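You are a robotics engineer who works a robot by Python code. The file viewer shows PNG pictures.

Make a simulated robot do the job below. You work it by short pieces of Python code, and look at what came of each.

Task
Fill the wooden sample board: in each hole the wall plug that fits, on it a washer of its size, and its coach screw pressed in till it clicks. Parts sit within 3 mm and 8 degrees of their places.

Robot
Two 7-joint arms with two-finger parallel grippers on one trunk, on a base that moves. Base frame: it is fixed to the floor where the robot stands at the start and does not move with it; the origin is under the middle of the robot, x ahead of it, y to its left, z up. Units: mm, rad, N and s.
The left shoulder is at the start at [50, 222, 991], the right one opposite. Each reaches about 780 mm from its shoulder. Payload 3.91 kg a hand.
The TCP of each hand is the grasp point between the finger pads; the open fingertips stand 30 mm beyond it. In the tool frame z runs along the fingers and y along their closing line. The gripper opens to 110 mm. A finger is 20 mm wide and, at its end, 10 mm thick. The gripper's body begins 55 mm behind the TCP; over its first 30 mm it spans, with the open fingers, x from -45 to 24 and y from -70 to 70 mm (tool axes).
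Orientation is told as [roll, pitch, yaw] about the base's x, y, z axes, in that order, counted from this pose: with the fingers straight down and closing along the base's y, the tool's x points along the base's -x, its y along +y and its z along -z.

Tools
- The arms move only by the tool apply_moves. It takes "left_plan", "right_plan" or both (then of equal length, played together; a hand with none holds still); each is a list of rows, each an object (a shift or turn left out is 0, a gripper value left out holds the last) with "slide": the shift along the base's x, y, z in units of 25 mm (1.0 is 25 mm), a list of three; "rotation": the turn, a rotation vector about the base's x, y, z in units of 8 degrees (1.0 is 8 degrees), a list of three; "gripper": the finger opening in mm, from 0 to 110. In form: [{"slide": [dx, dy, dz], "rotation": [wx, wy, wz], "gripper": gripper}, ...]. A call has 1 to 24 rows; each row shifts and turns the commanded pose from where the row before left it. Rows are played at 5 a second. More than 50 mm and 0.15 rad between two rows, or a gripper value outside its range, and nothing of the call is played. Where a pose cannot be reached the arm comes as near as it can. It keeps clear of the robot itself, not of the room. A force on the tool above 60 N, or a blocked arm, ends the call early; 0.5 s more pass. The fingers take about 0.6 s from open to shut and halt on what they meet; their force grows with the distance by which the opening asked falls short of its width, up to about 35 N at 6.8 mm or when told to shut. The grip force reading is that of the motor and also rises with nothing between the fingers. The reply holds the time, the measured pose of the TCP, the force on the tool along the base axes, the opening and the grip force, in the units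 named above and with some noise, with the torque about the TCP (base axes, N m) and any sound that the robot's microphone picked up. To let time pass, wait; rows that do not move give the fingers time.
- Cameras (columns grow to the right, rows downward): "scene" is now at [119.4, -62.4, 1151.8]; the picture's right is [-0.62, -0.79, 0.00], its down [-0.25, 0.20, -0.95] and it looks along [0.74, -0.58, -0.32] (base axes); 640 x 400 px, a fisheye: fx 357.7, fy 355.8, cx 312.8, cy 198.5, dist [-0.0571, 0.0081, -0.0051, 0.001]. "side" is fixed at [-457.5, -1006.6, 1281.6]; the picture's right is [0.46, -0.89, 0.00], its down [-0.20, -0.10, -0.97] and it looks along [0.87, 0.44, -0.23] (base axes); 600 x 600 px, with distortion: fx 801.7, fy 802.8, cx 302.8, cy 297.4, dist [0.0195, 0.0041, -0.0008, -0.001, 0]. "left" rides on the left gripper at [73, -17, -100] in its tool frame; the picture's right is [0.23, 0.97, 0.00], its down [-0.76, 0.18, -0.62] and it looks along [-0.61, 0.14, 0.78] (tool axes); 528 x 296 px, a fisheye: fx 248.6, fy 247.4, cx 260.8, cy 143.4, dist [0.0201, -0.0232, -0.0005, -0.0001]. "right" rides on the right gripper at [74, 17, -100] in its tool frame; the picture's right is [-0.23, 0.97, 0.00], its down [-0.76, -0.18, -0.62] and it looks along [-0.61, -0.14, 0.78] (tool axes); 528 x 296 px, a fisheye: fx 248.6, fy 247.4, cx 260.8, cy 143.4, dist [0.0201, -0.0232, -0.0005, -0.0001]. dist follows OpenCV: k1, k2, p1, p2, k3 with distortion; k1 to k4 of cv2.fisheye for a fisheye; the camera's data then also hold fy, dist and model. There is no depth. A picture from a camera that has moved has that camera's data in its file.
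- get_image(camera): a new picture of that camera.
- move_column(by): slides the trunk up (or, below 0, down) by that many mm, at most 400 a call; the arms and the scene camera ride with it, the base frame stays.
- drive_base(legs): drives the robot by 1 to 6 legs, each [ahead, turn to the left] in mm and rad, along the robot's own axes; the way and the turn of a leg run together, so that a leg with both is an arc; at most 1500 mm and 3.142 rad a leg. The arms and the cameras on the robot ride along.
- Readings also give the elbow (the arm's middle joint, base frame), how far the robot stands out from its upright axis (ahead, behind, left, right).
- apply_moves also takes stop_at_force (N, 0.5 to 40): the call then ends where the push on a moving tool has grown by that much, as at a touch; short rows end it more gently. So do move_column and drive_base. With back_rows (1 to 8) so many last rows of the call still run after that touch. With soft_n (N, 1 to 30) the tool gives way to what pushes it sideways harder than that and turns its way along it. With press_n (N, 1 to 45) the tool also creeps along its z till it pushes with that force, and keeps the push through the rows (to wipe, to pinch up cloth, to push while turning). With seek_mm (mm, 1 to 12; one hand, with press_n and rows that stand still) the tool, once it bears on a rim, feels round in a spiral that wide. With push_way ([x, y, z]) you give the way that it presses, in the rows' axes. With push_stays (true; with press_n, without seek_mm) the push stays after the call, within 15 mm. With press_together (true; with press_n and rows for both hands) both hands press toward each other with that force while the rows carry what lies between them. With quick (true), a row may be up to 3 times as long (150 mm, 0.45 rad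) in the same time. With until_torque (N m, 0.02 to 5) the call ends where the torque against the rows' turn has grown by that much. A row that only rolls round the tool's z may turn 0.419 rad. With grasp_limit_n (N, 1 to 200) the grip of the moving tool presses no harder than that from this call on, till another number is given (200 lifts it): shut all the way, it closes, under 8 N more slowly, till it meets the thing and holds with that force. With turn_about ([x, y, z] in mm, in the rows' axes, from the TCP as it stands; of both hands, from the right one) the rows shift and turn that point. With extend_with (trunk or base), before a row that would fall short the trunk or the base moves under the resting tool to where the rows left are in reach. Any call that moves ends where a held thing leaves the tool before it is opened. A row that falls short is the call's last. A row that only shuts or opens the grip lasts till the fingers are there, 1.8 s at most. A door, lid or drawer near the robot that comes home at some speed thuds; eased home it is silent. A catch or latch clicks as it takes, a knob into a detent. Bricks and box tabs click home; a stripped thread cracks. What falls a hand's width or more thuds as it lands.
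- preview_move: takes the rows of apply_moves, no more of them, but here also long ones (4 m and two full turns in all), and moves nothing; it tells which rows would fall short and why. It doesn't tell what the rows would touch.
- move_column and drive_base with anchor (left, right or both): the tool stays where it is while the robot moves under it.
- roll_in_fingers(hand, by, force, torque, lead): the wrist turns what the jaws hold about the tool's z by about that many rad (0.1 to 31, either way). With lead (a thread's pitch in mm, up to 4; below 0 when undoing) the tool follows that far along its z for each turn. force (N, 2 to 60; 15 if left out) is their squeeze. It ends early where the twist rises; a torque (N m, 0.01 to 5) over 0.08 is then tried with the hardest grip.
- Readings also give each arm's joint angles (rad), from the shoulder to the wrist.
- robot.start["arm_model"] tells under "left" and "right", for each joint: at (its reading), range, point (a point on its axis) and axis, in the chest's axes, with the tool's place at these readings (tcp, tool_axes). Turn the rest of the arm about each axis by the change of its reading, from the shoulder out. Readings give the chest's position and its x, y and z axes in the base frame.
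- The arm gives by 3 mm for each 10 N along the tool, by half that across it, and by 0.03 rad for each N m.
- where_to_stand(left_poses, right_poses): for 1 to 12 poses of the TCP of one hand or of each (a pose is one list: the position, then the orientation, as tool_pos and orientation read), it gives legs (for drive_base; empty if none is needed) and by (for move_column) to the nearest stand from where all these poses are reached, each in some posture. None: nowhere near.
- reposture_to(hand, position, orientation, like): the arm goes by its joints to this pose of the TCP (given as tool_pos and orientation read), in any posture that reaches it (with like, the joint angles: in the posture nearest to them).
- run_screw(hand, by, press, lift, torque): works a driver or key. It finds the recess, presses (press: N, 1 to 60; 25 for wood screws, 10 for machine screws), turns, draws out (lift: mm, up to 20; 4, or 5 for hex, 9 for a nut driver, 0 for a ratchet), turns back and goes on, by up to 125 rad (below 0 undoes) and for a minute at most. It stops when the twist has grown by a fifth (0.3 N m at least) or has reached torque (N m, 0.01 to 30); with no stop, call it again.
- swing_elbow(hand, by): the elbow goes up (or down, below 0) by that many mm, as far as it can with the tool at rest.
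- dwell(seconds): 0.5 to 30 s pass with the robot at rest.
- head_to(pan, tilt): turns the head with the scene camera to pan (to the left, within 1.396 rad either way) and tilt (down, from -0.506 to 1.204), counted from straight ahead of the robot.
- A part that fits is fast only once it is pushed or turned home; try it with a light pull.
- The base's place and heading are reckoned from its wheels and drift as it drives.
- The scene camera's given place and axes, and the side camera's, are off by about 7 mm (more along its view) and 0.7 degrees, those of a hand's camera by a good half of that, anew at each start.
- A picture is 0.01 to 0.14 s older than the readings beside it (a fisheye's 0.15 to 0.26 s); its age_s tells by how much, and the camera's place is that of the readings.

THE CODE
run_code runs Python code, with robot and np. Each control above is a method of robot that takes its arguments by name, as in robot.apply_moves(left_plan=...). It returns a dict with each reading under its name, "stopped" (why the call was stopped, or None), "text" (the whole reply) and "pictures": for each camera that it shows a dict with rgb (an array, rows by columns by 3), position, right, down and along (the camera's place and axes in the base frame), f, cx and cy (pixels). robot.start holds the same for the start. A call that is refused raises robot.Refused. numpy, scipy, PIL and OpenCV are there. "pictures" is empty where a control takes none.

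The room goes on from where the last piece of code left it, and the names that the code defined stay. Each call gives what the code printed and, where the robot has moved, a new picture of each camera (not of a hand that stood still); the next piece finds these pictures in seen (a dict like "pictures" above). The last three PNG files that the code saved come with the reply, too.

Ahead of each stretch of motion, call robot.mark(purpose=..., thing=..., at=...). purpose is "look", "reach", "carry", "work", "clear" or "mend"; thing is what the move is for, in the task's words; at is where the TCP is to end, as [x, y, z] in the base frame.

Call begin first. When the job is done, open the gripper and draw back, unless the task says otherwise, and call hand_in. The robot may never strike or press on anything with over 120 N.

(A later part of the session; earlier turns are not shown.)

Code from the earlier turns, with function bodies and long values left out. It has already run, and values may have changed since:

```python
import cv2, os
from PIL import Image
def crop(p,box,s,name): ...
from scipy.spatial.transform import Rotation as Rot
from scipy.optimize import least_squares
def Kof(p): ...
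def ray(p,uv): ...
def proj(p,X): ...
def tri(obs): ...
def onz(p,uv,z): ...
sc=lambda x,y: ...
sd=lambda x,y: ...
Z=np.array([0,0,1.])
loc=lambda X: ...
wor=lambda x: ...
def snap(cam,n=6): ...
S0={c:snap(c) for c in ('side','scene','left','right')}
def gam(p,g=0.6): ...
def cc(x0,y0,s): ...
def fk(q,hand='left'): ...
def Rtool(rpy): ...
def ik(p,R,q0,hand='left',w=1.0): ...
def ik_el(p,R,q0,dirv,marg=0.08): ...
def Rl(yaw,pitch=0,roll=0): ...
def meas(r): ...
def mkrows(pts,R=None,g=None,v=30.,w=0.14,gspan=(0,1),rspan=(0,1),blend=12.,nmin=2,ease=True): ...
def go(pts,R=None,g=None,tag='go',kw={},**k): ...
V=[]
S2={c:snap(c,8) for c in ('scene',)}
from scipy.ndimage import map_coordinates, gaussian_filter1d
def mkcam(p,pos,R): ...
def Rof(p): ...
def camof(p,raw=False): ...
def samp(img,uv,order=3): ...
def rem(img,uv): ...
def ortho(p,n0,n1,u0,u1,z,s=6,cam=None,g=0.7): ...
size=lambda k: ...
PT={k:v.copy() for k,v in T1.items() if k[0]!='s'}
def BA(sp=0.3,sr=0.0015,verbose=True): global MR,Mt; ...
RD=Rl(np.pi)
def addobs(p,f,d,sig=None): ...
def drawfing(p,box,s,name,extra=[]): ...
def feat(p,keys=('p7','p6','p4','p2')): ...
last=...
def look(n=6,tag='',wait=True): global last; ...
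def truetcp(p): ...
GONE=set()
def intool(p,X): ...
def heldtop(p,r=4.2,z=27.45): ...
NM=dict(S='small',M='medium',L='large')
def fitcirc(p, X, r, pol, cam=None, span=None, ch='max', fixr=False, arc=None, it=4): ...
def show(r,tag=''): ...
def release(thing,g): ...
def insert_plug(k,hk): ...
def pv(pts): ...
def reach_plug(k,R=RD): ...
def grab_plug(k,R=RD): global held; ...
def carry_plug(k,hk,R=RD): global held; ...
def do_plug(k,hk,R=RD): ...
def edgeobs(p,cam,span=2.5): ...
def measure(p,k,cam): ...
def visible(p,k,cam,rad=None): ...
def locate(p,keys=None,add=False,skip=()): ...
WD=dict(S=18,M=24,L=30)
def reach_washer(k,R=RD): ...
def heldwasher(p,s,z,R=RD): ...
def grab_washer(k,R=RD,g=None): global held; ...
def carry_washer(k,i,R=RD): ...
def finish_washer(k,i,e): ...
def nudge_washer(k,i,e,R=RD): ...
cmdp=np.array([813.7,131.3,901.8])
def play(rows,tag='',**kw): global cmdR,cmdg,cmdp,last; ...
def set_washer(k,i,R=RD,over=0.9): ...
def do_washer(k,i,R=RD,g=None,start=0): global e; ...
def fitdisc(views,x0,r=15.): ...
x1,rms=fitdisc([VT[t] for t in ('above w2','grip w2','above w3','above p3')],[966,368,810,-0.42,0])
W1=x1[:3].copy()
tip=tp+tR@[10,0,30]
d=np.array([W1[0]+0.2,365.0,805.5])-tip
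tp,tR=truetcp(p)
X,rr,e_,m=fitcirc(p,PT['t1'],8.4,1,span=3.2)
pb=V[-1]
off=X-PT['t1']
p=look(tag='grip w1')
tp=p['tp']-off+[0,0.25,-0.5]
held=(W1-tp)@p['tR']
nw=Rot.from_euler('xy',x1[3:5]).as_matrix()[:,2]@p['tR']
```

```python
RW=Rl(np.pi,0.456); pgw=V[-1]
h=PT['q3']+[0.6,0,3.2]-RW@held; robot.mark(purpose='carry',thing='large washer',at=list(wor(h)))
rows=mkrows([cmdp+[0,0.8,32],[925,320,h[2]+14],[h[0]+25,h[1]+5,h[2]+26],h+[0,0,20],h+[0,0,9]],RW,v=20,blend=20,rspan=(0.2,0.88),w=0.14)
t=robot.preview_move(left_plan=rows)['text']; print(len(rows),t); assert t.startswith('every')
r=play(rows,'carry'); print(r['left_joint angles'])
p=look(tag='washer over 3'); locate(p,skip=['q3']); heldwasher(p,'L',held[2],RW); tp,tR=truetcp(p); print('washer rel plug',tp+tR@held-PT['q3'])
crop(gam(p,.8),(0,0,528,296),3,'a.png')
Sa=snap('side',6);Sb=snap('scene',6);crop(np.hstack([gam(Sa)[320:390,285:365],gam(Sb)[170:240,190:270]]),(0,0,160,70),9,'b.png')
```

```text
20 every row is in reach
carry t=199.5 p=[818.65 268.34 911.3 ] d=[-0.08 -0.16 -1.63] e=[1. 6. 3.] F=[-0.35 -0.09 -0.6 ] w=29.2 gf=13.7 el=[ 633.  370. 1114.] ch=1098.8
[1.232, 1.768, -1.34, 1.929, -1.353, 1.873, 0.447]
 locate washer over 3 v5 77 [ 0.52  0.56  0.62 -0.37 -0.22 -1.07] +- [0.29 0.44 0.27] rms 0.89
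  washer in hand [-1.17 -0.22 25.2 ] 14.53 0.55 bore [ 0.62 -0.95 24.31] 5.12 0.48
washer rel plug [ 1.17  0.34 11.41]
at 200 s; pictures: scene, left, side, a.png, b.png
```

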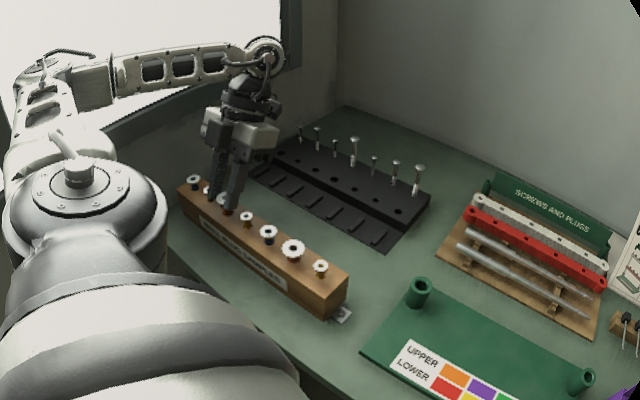

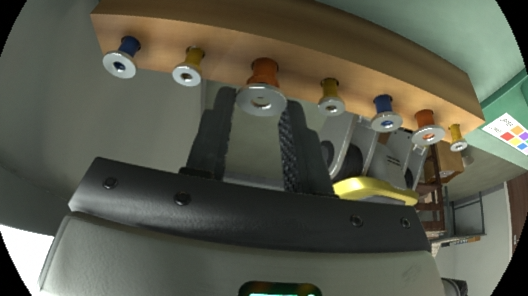

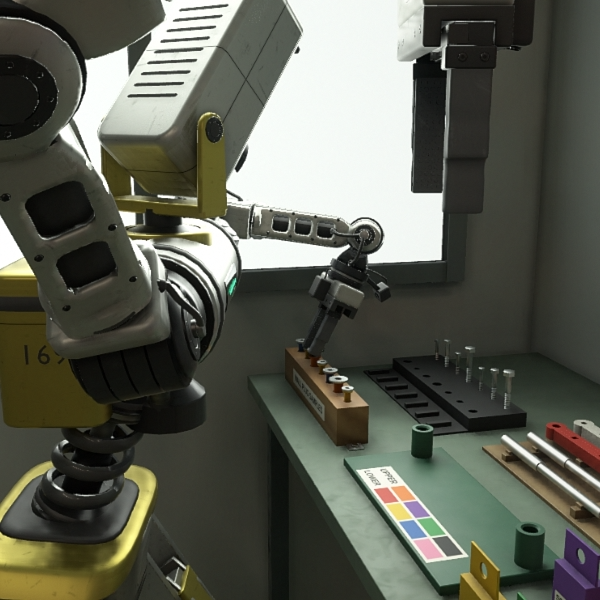

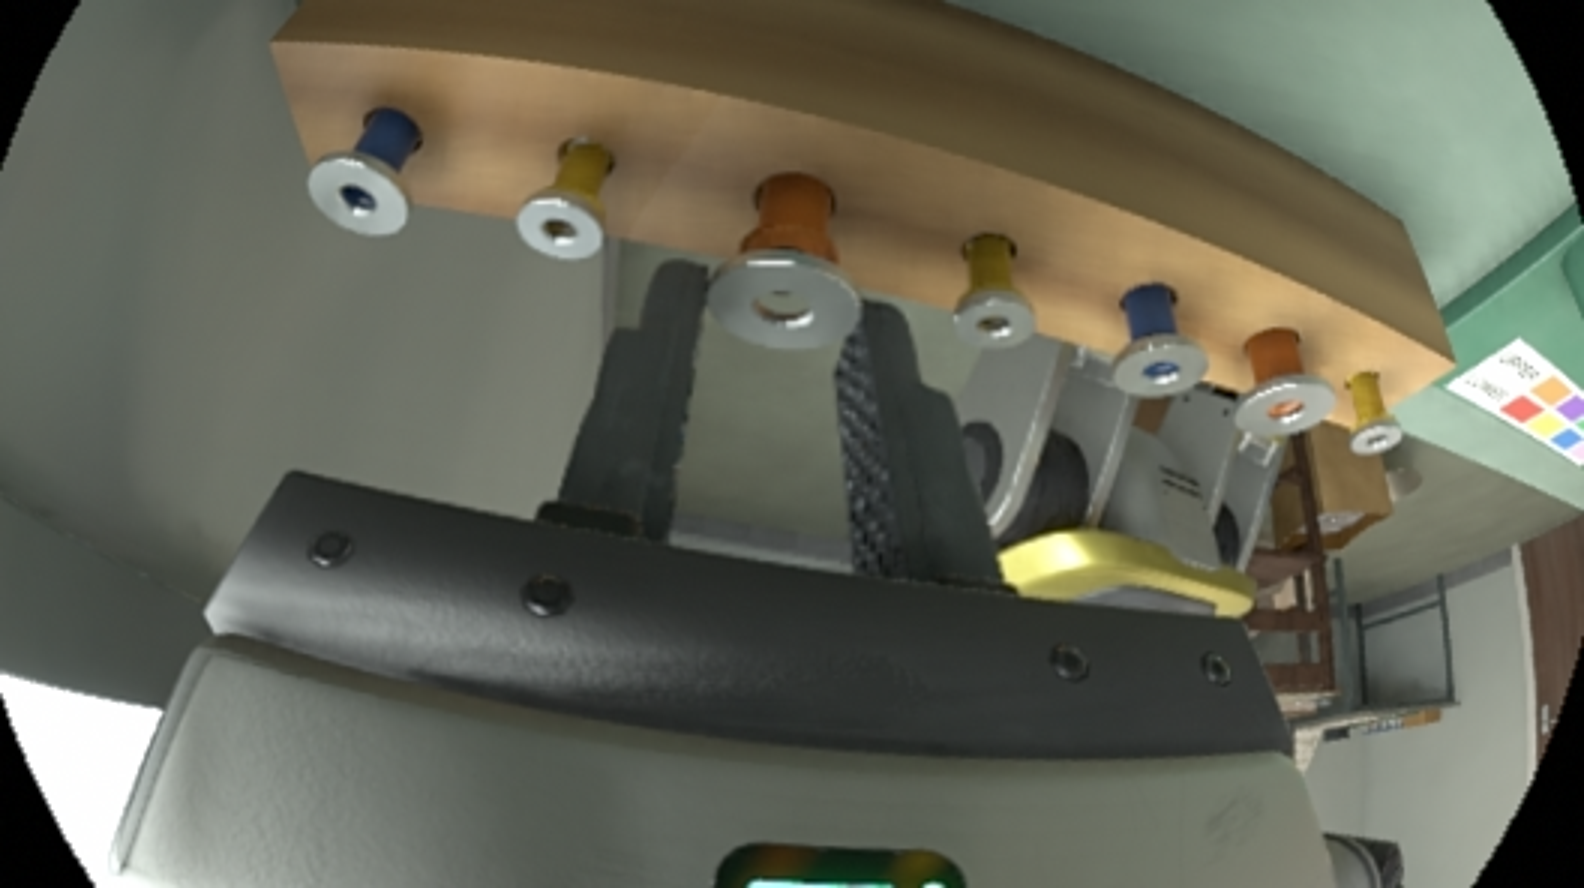

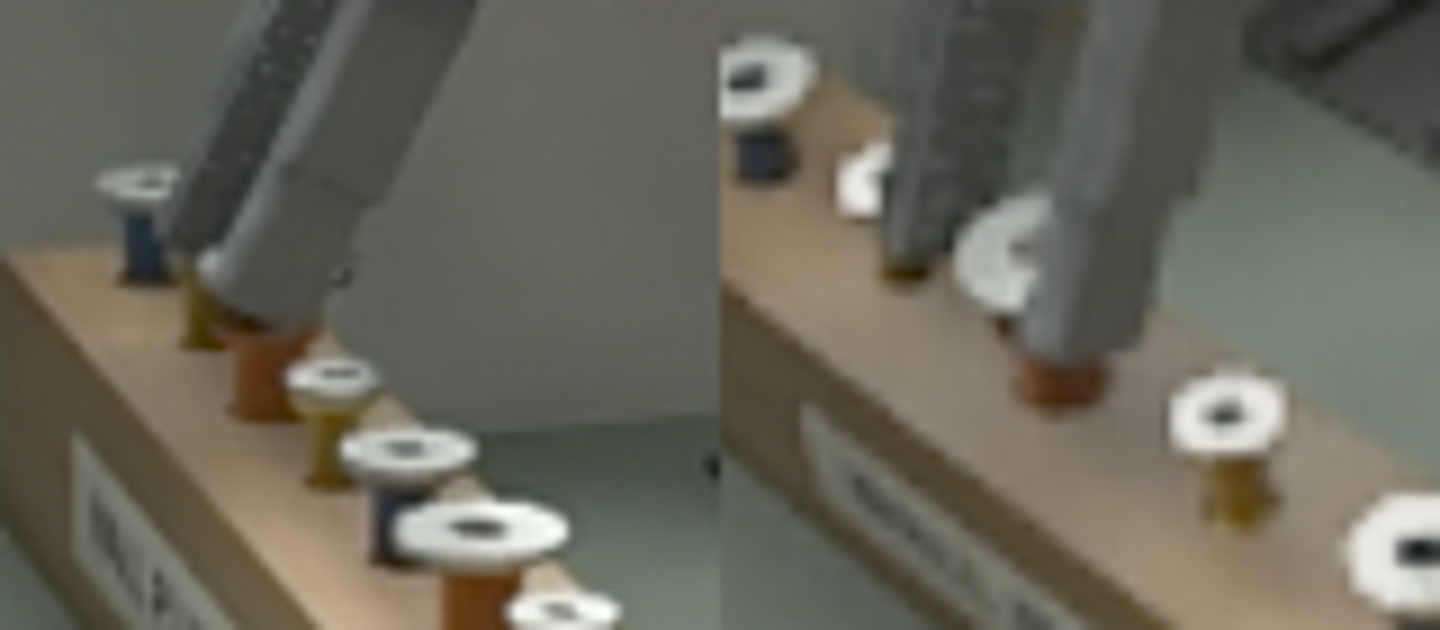

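```python
def circ(X,r,R=np.eye(3)):
    th=np.linspace(0,2*np.pi,49); return np.array(X)+r*np.c_[np.cos(th),np.sin(th),0*th]@R.T
def overlay(p,box,s,curves,cam=None,g=.65):
    im=np.array(Image.fromarray(gam(p,g)).crop(box).resize(((box[2]-box[0])*s,(box[3]-box[1])*s),Image.BICUBIC)); cam=cam or camof(p)
    for P,col in curves:
        uv=((proj(cam,P)-box[:2]+.5)*s-.5); cv2.polylines(im,[np.round(uv*16).astype(np.int32)],False,col,1,cv2.LINE_AA,4)
    return im
e=set_washer('w1',3,RW,over=0.9); p=V[-1]; tp,tR=truetcp(p); Wc=tp+tR@held
cv=[(circ(Wc,15),(255,0,0)),(circ(Wc,5.3),(255,0,0)),(circ(PT['h3'],8),(0,255,0))]+[(circ(PT[f'v{i}'],9),(255,0,0)) for i in (2,4)]+[(circ(PT[f'h{i}'],5.5),(0,255,0)) for i in (2,4)]
Image.fromarray(overlay(p,(165,35,355,130),8,cv)).save('a.png')
Sb=snap('scene',6); Image.fromarray(overlay(Sb,(180,165,290,245),12,cv+[(circ(PT[f'v{i}'],12),(255,0,0)) for i in (1,5)],S2['scene']['cam'])).save('b.png')
```

```text
set t=201.5 p=[818.7  268.84 905.8 ] d=[0.78 0.58 1.68] e=[1. 4. 3.] F=[-0.38  0.48 -0.4 ] w=29.2 gf=13.0 el=[ 633.  366. 1116.] ch=1098.8
F [-0.32  0.25 -0.11]
 locate washer on 3  69 [ 0.5  -0.27 -2.05 -0.95 -0.55 -1.03] +- [0.3  0.58 0.27] rms 
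  washer in hand [-0.67  0.34 24.95] 15.44 0.55 bore [ 0.97  0.59 24.14] 5.19 0.37
washer rel plug [ 0.92 -0.02  3.04]
at 202 s; pictures: scene, left, side, a.png, b.png
```

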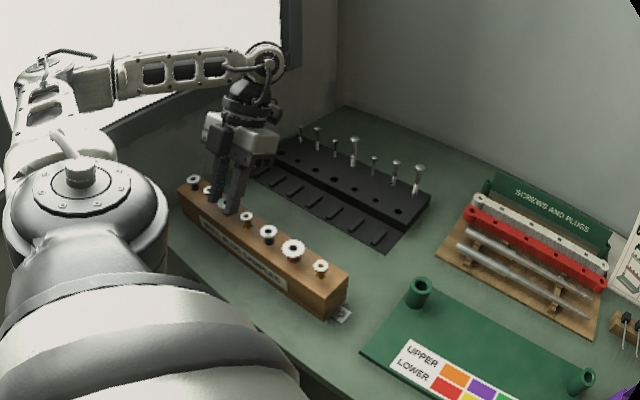

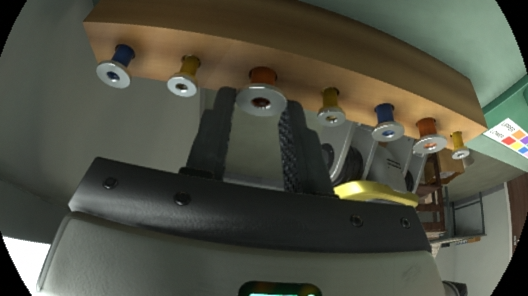

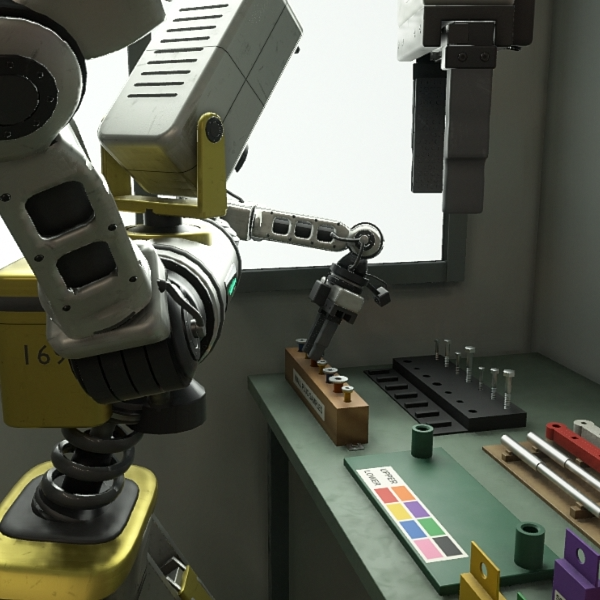

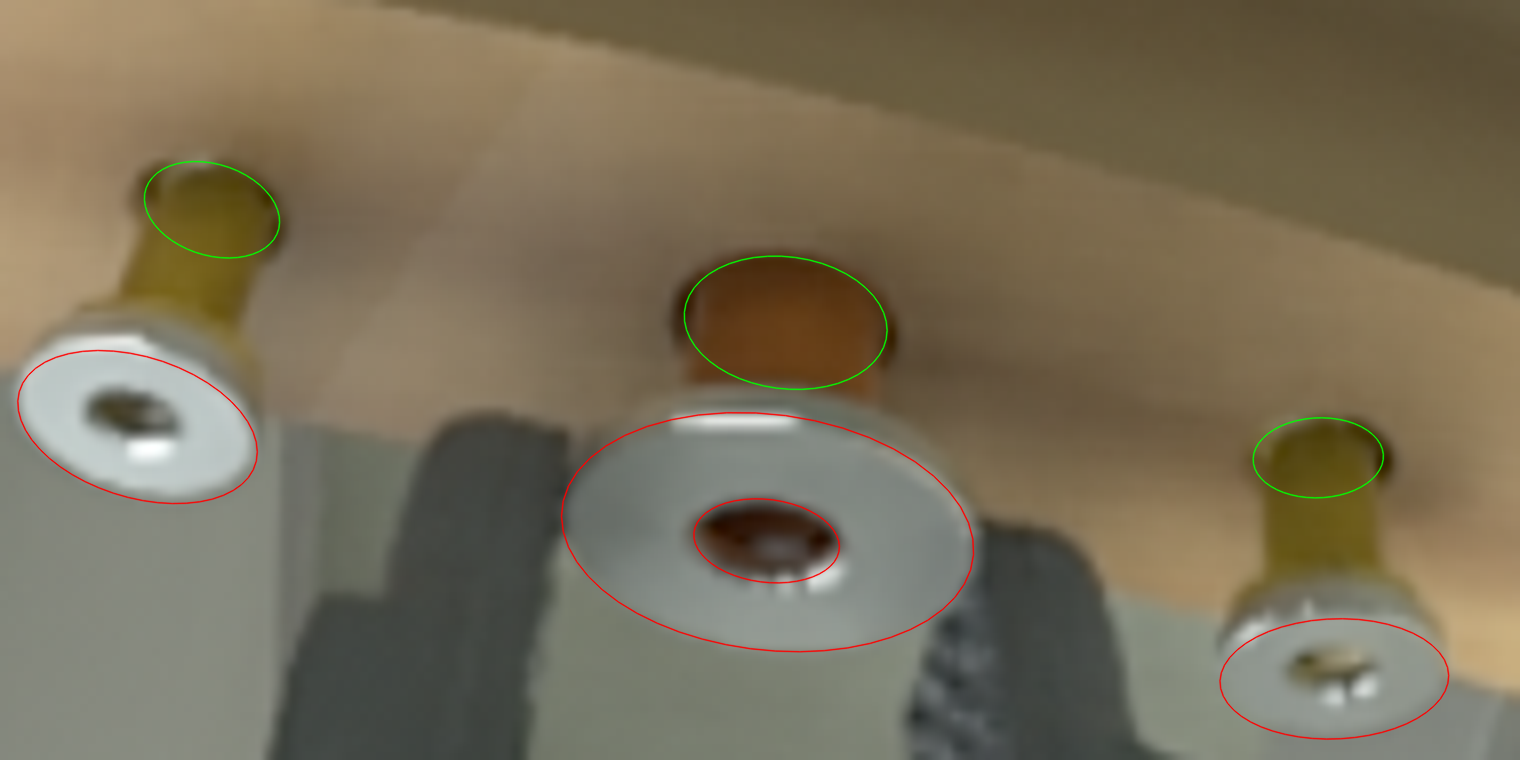

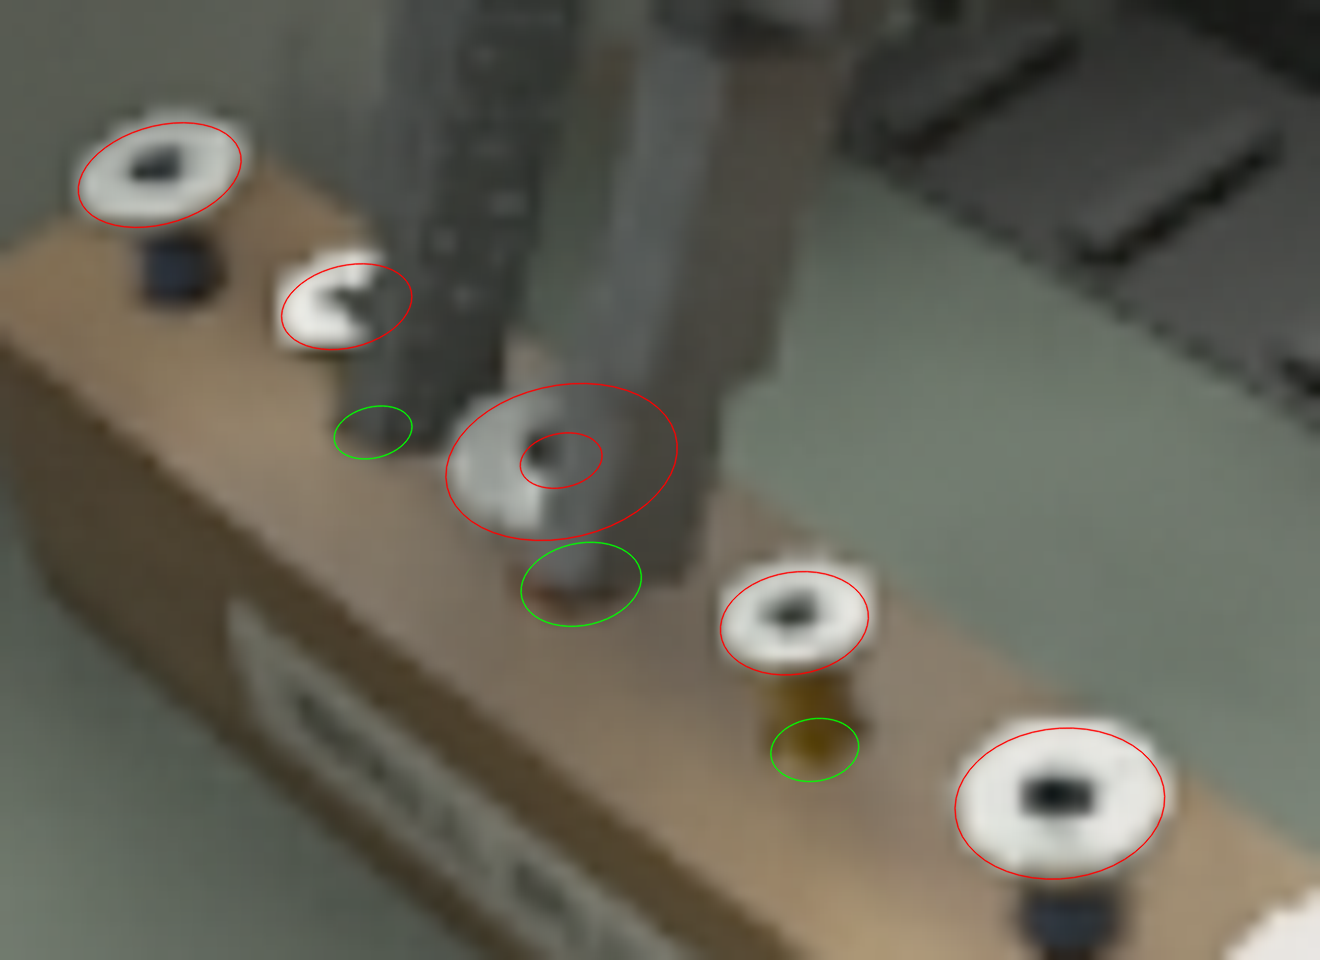

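```python
WT=3.1
finish_washer('w1',3,e); VT={v['tag']:v for v in V}
crop(gam(V[-1],.7),(165,35,355,130),5,'a.png')
AF=dict(S=10.,M=13.,L=17.)
hexpts=lambda X,af,a:np.array([X+af/np.sqrt(3)*np.array([np.cos(a+np.pi/6+i*np.pi/3),np.sin(a+np.pi/6+i*np.pi/3),0]) for i in range(7)])
c=cc(0,0,3);c25=cc(0,0,2.5);a5=cc(165,115,5)
ob={'s1':[(VT['above w1'],c(164,245)),(S0['side'],sd(836,102)),(V[2],c(95,198))],
's2':[(VT['above p2'],c(866,38)),(VT['grip p2'],c(879,59)),(V[2],c(129,174)),(S0['side'],sd(884,102))],
's3':[(VT['above p2'],c(1087,104)),(VT['grip p2'],c(1127,136)),(V[2],c(217,123)),(S0['side'],sd(940,164))],
's4':[(VT['above p2'],c(1314,222)),(VT['grip p2'],c(1373,274)),(V[2],c(269,96)),(S0['side'],sd(1000,138))],
's5':[(VT['above p5'],c25(720,21)),(V[2],c(413,32)),(VT['above p2'],c(1377,246)),(S0['side'],sd(1058,239))],
's6':[(VT['above p5'],c25(927,97)),(VT['above p2'],c(1482,322)),(S0['side'],sd(1123,247))],
's7':[(VT['above p5'],c25(1096,184)),(V[1],c(502,143)),(S0['side'],sd(1195,255))]}
SC={}
for k,o in ob.items():
    X,e_=tri([(camof(v),uv) for v,uv in o]); SC[k]=X; print(k,X,np.round(e_,2),X-PT['p'+k[1]])
best={'s1':['above w1','at w1'],'s2':['grip p2','above p3'],'s3':['grip p2','grip p3'],'s4':['above p2','grip p4'],'s5':['grip p5','grip p6'],'s6':['above p5','grip p6'],'s7':['at p7','above p5']}
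rows_=[]
for j in range(2):
    rows_.append(np.hstack([ortho(VT[best[k][j]],SC[k][0]-14,SC[k][0]+14,SC[k][1]-14,SC[k][1]+14,SC[k][2],s=8)[:224,:224] for k in SC]))
Image.fromarray(np.vstack(rows_)).save('b.png')
```

```text
open t=202.6 p=[818.63 268.77 905.8 ] d=[0.72 0.51 1.68] e=[1. 4. 3.] F=[-0.02  0.23  0.24] w=40.0 gf=0.1 el=[ 635.  365. 1115.] ch=1098.8
 locate washer released 3 v7 70 [ 0.5  -0.23 -2.   -0.95 -0.68 -1.01] +- [0.28 0.55 0.25] rms 0.59
placed [ 1.74 -0.03  3.1 ] False
s1 [1084.38  358.13  859.25] [1.2  1.22 1.25] [ 60.17  -0.7  -12.41]
s2 [1083.45  312.66  871.44] [0.36 0.74 0.47 0.54] [59.58 -0.12 19.79]
s3 [1083.21  266.25  860.22] [0.35 1.15 0.58 1.34] [59.66 -0.82 -1.51]
s4 [1083.18  220.33  882.62] [0.34 1.16 0.47 1.22] [60.04 -0.7  10.95]
s5 [1083.01  174.23  860.27] [0.14 0.93 0.1  1.08] [60.12 -0.76  8.56]
s6 [1082.63  127.82  871.49] [0.17 0.33 0.48] [60.2  -1.32 19.8 ]
s7 [1082.05   82.49  883.16] [0.04 1.26 1.28] [60.01 -0.65 21.44]
at 203 s; pictures: scene, left, side, a.png, b.png
```

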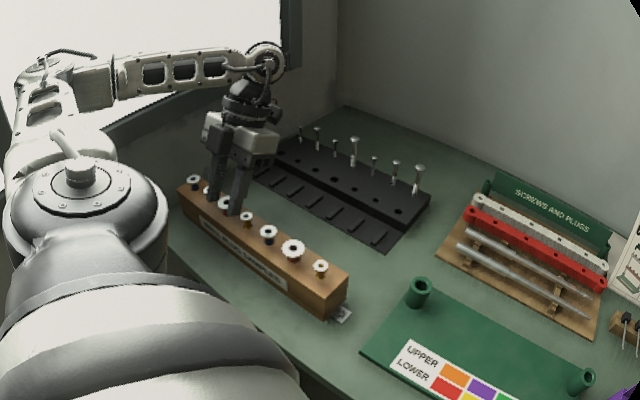

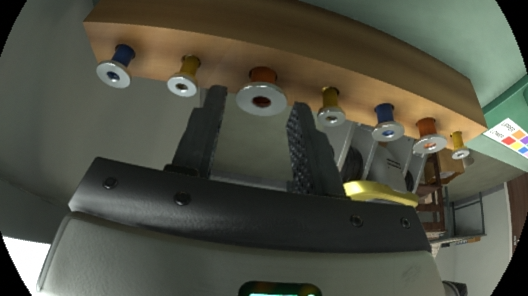

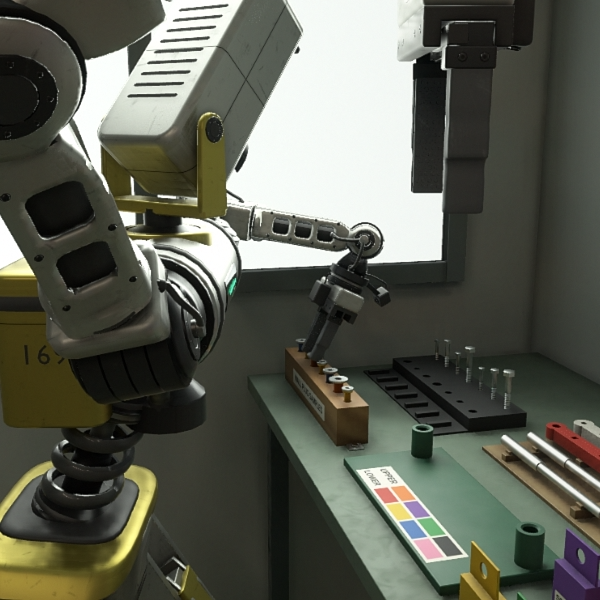

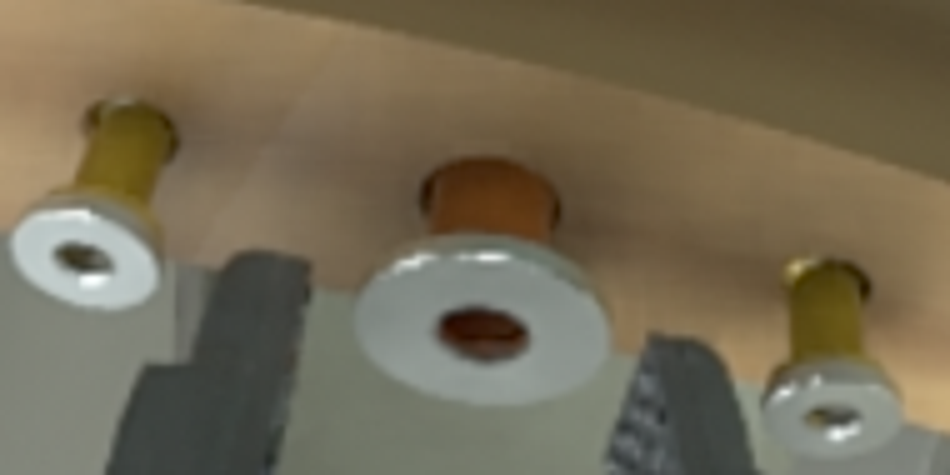

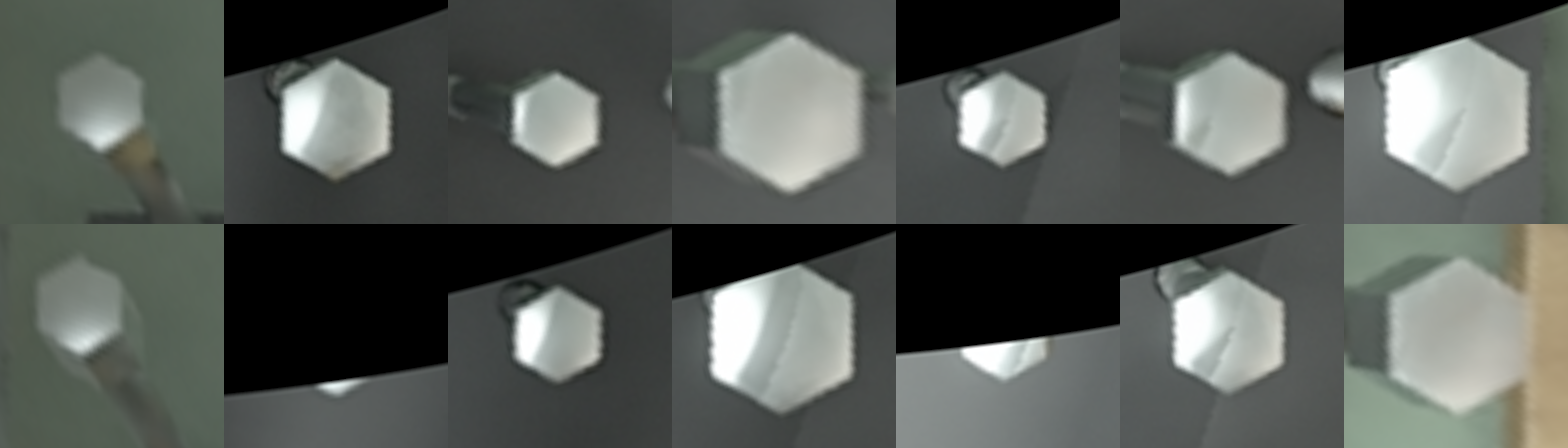

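```python
SZT=dict(S=860.7,M=871.8,L=883.1); AF=dict(S=10.8,M=13.6,L=17.8); SGZ=dict(S=24.3,M=23.2,L=22.2); SLEN={s:z-801.5 for s,z in SZT.items()}; SR=dict(S=2.8,M=3.8,L=4.8)
for k in SC: PT[k]=np.r_[PT['p'+k[1]][:2]+[59.8,-0.6],SZT[size(k)]]
def fithex(p,X,af,cam=None):
    cam=cam or camof(p); X=np.array(X,float); a=np.radians(90+60*np.arange(6)); nr=np.c_[np.cos(a),np.sin(a),0*a]; tg=np.cross(Z,nr)
    for it in range(4):
        sp=3 if it<2 else 1.2; rr=np.linspace(af/2-sp,af/2+sp,41); tt=np.linspace(-.2,.2,7)*af
        P=X+nr[:,None,None]*rr[None,:,None,None]+tg[:,None,None]*tt[None,None,:,None]
        v=rem(p['img'].mean(2),proj(cam,P.reshape(6,-1,3))).reshape(6,41,7).mean(2); d=-gaussian_filter1d(v,2.5,axis=1,order=1,mode='nearest')
        w=np.clip(d-.6*d.max(1)[:,None],0,None)+1e-9; re=(w*rr).sum(1)/w.sum(1)
        s=least_squares(lambda x:nr[:,:2]@x[:2]+x[2]-re,[0,0,af/2],loss='soft_l1',f_scale=.2); X[:2]+=s.x[:2]
    return X,2*s.x[2],np.abs(s.fun).max()
def reach_screw(k,R=RD):
    s=size(k); X=PT[k]-R@[0,0,SGZ[s]]; robot.mark(purpose='reach',thing=NM[s]+' coach screw',at=list(wor(X)))
    zt=max(cmdp[2]+24,X[2]+28)
    rows=mkrows([[cmdp[0],cmdp[1],zt],[860,cmdp[1]+0.1*(X[1]-cmdp[1]),zt],[X[0]-45,X[1],X[2]+30],X+[0,0,20]],R,g=AF[s]+11,gspan=(0.25,1),v=27,blend=18,rspan=(0.12,0.9))
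    t=robot.preview_move(left_plan=rows)['text']; assert t.startswith('every'),t
    play(rows,'reach '+k); p=look(tag='above '+k); locate(p); X,af,e_=fithex(p,PT[k],AF[s]); print('hex',X-PT[k],af,e_)
    if e_<0.4 and np.linalg.norm(X-PT[k])<2: PT[k]=X
    return p
def grab_screw(k,R=RD):
    global held,tipt
    s=size(k); tp,tR=truetcp(V[-1]); d=PT[k]-R@[0,0,SGZ[s]]-tp; d[:2]*=0.75
    go([cmdp+[d[0],d[1],d[2]*0.45],cmdp+d],v=8,tag='down')
    r=play([{'gripper':0}],'grip',grasp_limit_n=200); GONE.add(k)
    p=look(tag='grip '+k,n=4); locate(p); X,af,e_=fithex(p,PT[k],AF[s]); held=intool(p,X); tipt=intool(p,PT[k]-[0,0,SLEN[s]]); print('held',held,'tip',tipt,X-PT[k],af,e_,'F',loc(last['left_mean force']))
    assert abs(r['left_grip_width']-AF[s])<3
def carry_screw(k,i,R=RD):
    s=size(k); assert s==size(f'h{i}')
    h=PT[f'v{i}']+[0.5,0,0]-R@held+[0,0,SLEN[s]]; robot.mark(purpose='carry',thing=NM[s]+' coach screw',at=list(wor(h-[0,0,SLEN[s]-22])))
    rows=mkrows([cmdp+[0,0,46],[1030,cmdp[1]+0.15*(h[1]-cmdp[1]),h[2]-15],[865,h[1]+0.06*(cmdp[1]-h[1]),h[2]+18],h+[0,0,12],h+[0,0,7]],v=26,blend=22)
    t=robot.preview_move(left_plan=rows)['text']; assert t.startswith('every'),t
    r=play(rows,'carry'); print(r['left_joint angles'])
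    p=look(tag=f'screw over {i}'); locate(p,skip=[f'v{i}']); return p
def screwviews(s,i,name='a.png'):
    p=V[-1]; tp,tR=truetcp(p); top=tp+tR@held; tip=tp+tR@tipt; print('top',top-PT[f'v{i}'],'tip',tip-PT[f'v{i}']); ims=[]
    Sa=snap('side',6);Sb=snap('scene',6); c2=dict(S2['scene']['cam']); c2['position']=c2['position']+loc(Sb['position']-S2['scene']['position'])
    for v,cam in ((p,camof(p)),(Sa,S0['side']['cam']),(Sb,c2)):
        sdv=np.cross(tip-cam['position'],Z); sdv/=np.linalg.norm(sdv)
        cv=[(circ(PT[f'v{i}'],WD[s]/2),(0,255,0)),(hexpts(top,AF[s],np.pi/6),(255,0,0)),(circ(tip,1),(255,0,0))]+[(np.linspace(top,tip,8)+sg*sdv*(SR[s]+1.5),(255,0,0)) for sg in (1,-1)]
        u,w=np.round(proj(cam,(top+PT[f'v{i}'])/2-[0,0,8])).astype(int); ims.append(overlay(v,(u-27,w-45,u+27,w+45),9,cv,cam))
    Image.fromarray(np.hstack(ims)).save(name)
reach_screw('s4'); grab_screw('s4'); crop(gam(V[-1],.7),(0,0,528,296),2,'b.png'); carry_screw('s4',3); screwviews('L',3)
```

```text
reach s4 t=205.6 p=[1083.27  221.1   925.3 ] d=[ 0.33  0.66 -0.  ] e=[1. 6. 3.] F=[0.62 0.25 0.6 ] w=28.9 gf=0.0 el=[ 805.  283. 1079.] ch=1100.1
 locate above s4 t1 t2 t4 t6 t7 0 [ 0.08 -1.18 -0.7   0.09 -0.03  0.27] +- [0.27 0.24 0.33] rms 0.08
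hex [ 0.13 -0.22  0.  ] 17.304865814020513 0.10719063542787133
down t=207.4 p=[1083.62  219.98  906.1 ] d=[ 0.67 -0.68  0.2 ] e=[-0.  5.  1.] F=[-0.07  0.07 -0.5 ] w=28.9 gf=0.1 el=[ 802.  283. 1075.] ch=1100.1
grip t=207.9 p=[1083.62  219.98  906.  ] d=[ 0.67 -0.68  0.1 ] e=[-0.  5.  1.] F=[ 0.42  0.14 -0.08] w=18.1 gf=34.6 el=[ 800.  283. 1076.] ch=1100.1
 locate grip s4 t1 t2 t3 t6 t7 0 [-0.52 -0.26 -0.37  0.18  0.01  0.19] +- [0.25 0.22 0.3 ] rms 0.08
held [ 0.07  0.11 22.53] tip [  0.51  -0.47 104.13] [-0.03 -0.6   0.  ] 17.214179785518823 0.2224097096206652 F [-0.06 -0.12 -0.12]
carry t=211.9 p=[815.13 269.36 990.5 ] d=[0.34 0.77 0.66] e=[-0.  3.  1.] F=[-0.44 -1.09 -0.1 ] w=18.1 gf=35.3 el=[ 550.  372. 1125.] ch=1099.8
[1.424, 2.04, -1.171, 2.176, -1.36, 1.756, 0.429]
 locate screw over 3 v4 v2 v1 93 [-0.05 -0.7   0.58 -0.14  0.04 -0.7 ] +- [0.23 0.33 0.49] rms 0.2
top [ 0.58  0.07 89.64] tip [0.77 0.64 8.04]
at 212 s; pictures: scene, left, side, b.png, a.png
```

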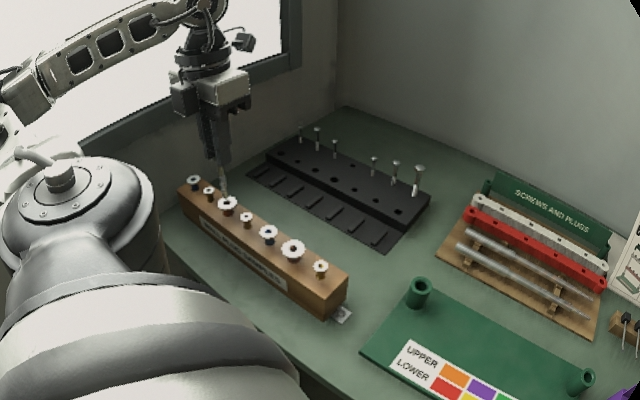

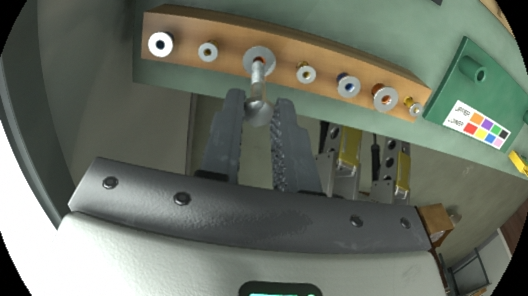

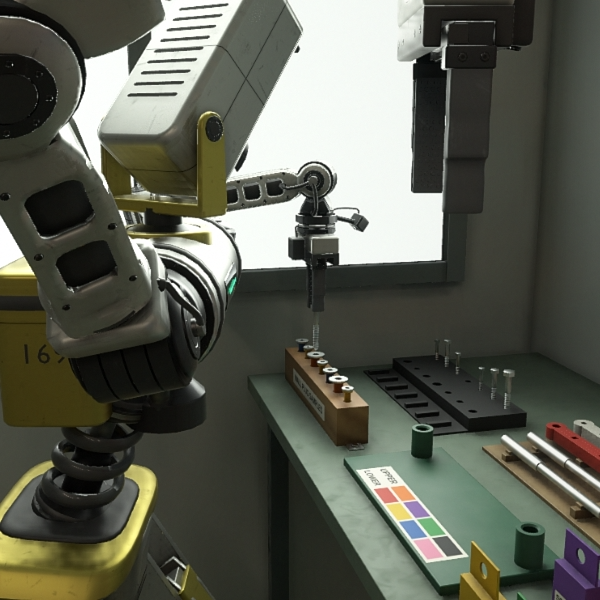

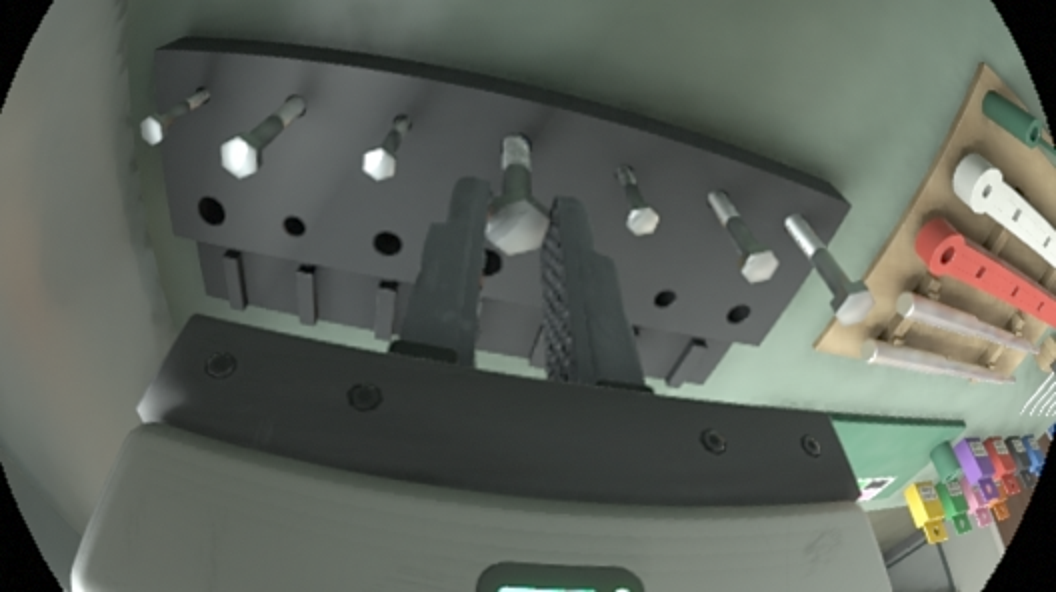

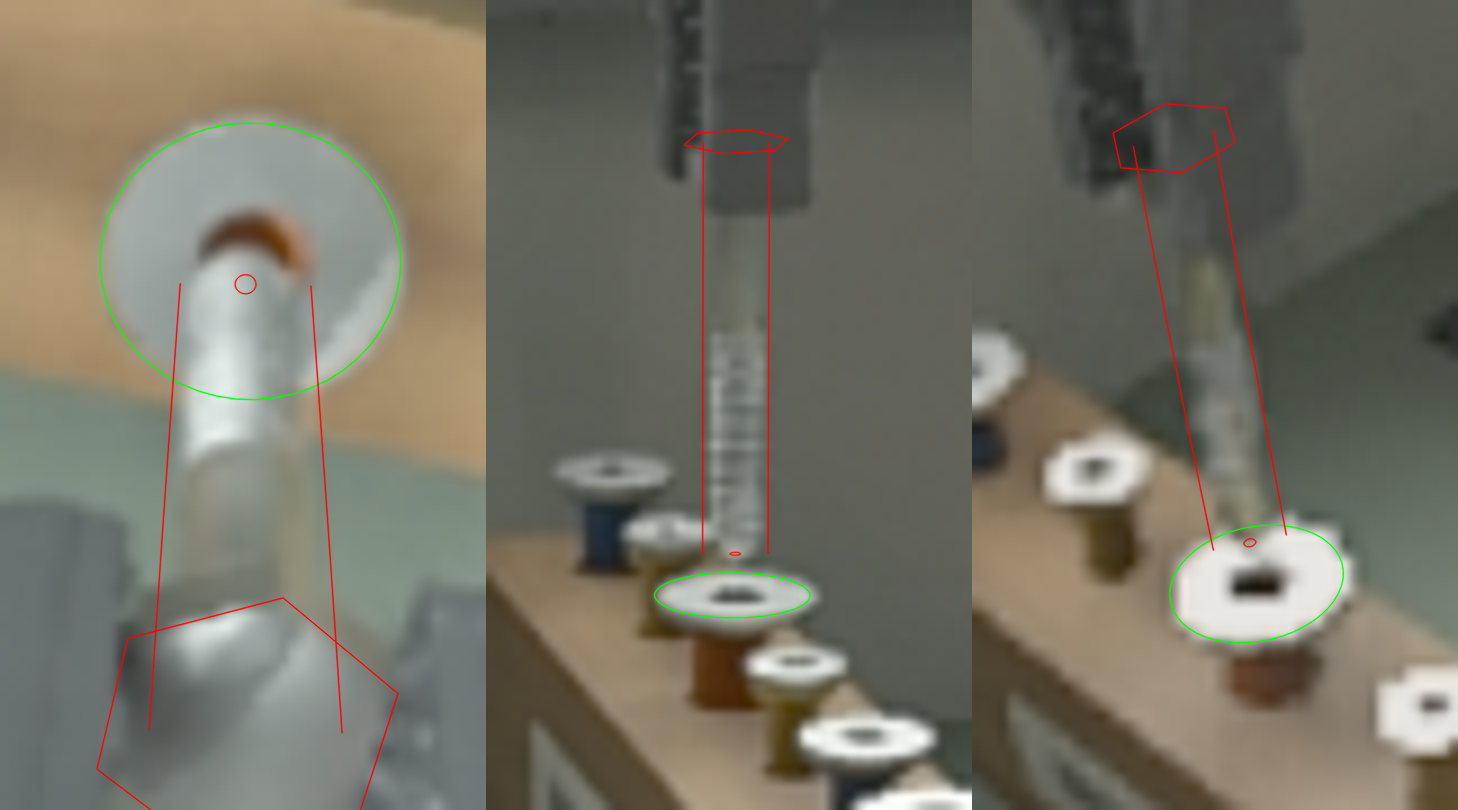

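```python
def feed_screw(k,i,stand=12,F=8,extra=(0,0)):
    s=size(k); tp,tR=truetcp(V[-1]); top=tp+tR@held; tip=tp+tR@tipt
    aim=0.4*PT[f'v{i}']+0.35*PT[f'q{i}']+0.25*PT[f'h{i}']; d=(aim-(0.3*top+0.7*tip))*0.75; d[:2]+=extra; dz=PT[f'v{i}'][2]+stand-top[2]; print('shift',d[:2],dz)
    robot.mark(purpose='work',thing=NM[s]+' coach screw into its plug',at=list(wor(tp+[d[0],d[1],dz])))
    r=go([cmdp+[d[0],d[1],-4],cmdp+[d[0],d[1],dz]],v=5,blend=2,kw=dict(stop_at_force=F),tag='feed')
    return screwstate(k,i)
def screwstate(k,i,wait=True):
    s=size(k); p=look(tag=f'screw in {i}',n=4,wait=wait); show(last); locate(p,skip=[f'v{i}']); tp,tR=truetcp(p); top=tp+tR@held
    X,af,e_=fithex(p,top,AF[s]); print('head rel washer',top-PT[f'v{i}'],'hex',X-top,round(af,2),round(e_,2)); return top-PT[f'v{i}']
st=feed_screw('s4',3,stand=8); crop(gam(V[-1],.7),(130,20,400,170),5,'a.png')
Sa=snap('side');crop(gam(Sa),(280,300,400,420),6,'b.png')
```

```text
shift [-0.87 -0.24] -81.64184318838602
feed t=214.4 p=[813.65 269.21 969.9 ] d=[-0.27  0.86 61.7 ] e=[-0.  5.  1.] F=[-0.98 -0.19 -0.7 ] w=18.1 gf=35.1 el=[ 547.  370. 1127.] ch=1099.7
   > stopped in row 7 (left hand): the force on the tool changed by as much as was asked; the commanded pose now lies on the row's line, as far along as the tool got
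 t=214.9 p=[813.64 269.35 970.1 ] d=[-0.27  1.    0.2 ] e=[-0.  5.  1.] F=[-0.22 -0.32 -1.37] w=18.1 gf=35.6 el=[ 547.  370. 1127.] ch=1099.8
 locate screw in 3 v7 v4 v2 v1 91 [ 0.7  -0.89  0.31 -0.09 -0.01 -0.91] +- [0.21 0.31 0.42] rms 0.24
head rel washer [-0.06 -0.13 69.17] hex [ 0.54 -0.98  0.  ] 16.09 0.76
at 215 s; pictures: scene, left, side, a.png, b.png
```

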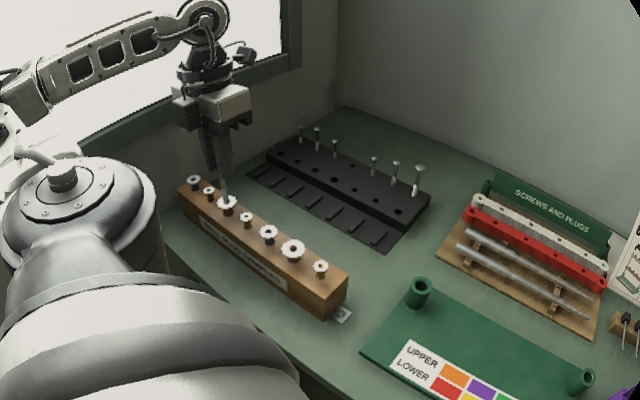

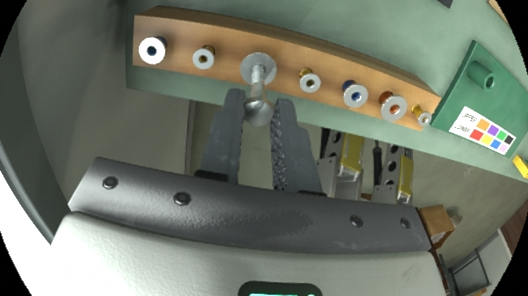

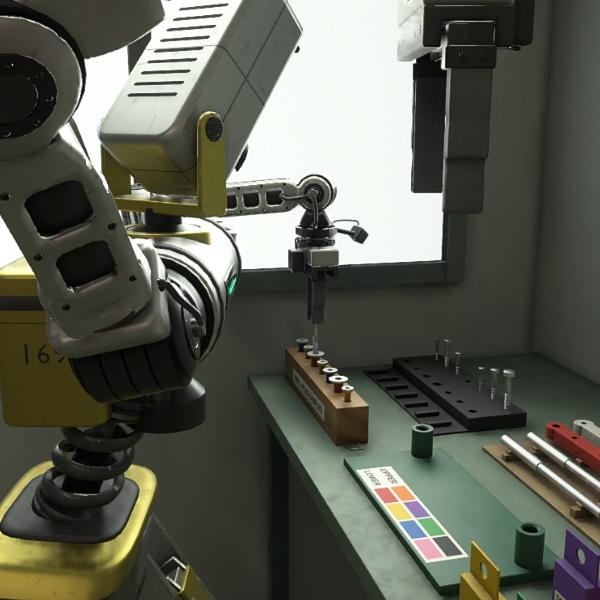

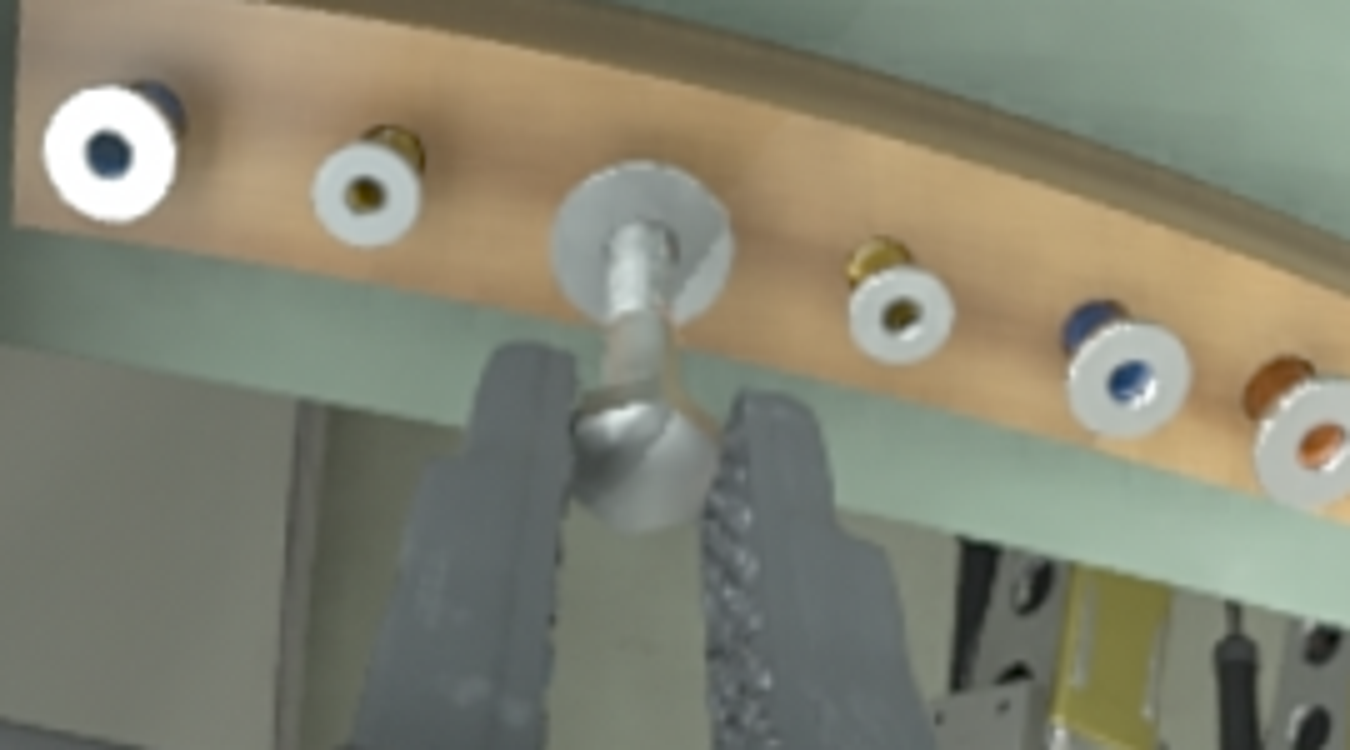

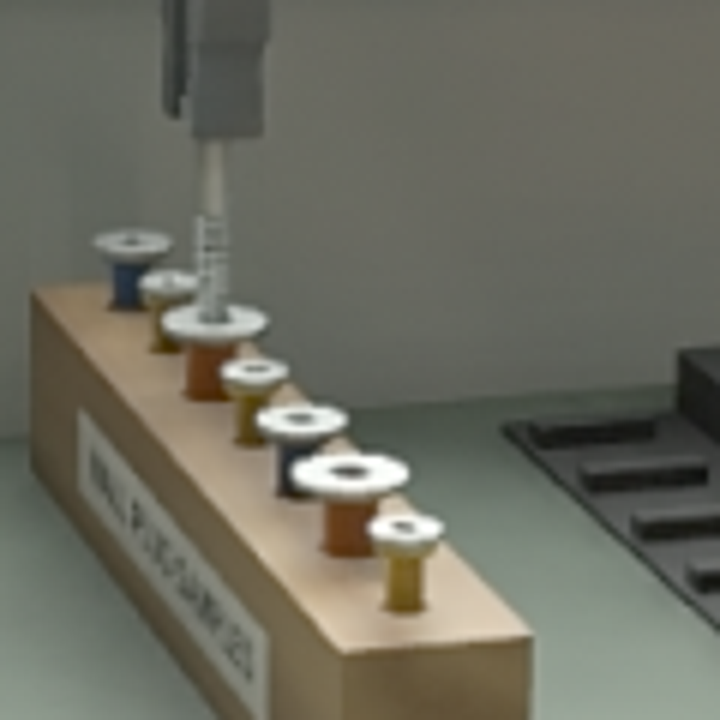

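```python
print(last['left_torque'])
r=go([cmdp+[-0.5,0.2,-2],cmdp+[-0.5,0.2,-61]],v=4,blend=1,kw=dict(stop_at_force=12),tag='feed')
st=screwstate('s4',3); crop(gam(V[-1],.7),(130,20,400,170),5,'a.png')
Sa=snap('side');crop(gam(Sa),(280,300,400,420),6,'b.png')
```

```text
[0.03, 0.03, 0.0]
feed t=216.4 p=[814.51 267.63 965.4 ] d=[ 1.1  -0.92 56.5 ] e=[ 2. -3.  0.] F=[-0.13 -0.29  1.7 ] w=18.1 gf=34.8 el=[ 545.  366. 1128.] ch=1099.7
   > heard: snap
   > stopped in row 5 (left hand): the force on the tool changed by as much as was asked; the commanded pose now lies on the row's line, as far along as the tool got
 t=216.9 p=[814.44 267.7  965.4 ] d=[ 1.02 -0.86  0.  ] e=[ 2. -3.  0.] F=[-0.01  0.05  1.49] w=18.1 gf=35.4 el=[ 545.  366. 1128.] ch=1099.8
 locate screw in 3 v7 v4 v2 v1 84 [-0.15  0.6   0.69  0.56  0.02  0.81] +- [0.21 0.3  0.4 ] rms 0.2
head rel washer [ 0.06 -0.23 64.85] hex [0.41 0.01 0.  ] 16.92 0.76
at 217 s; pictures: scene, left, side, a.png, b.png
```

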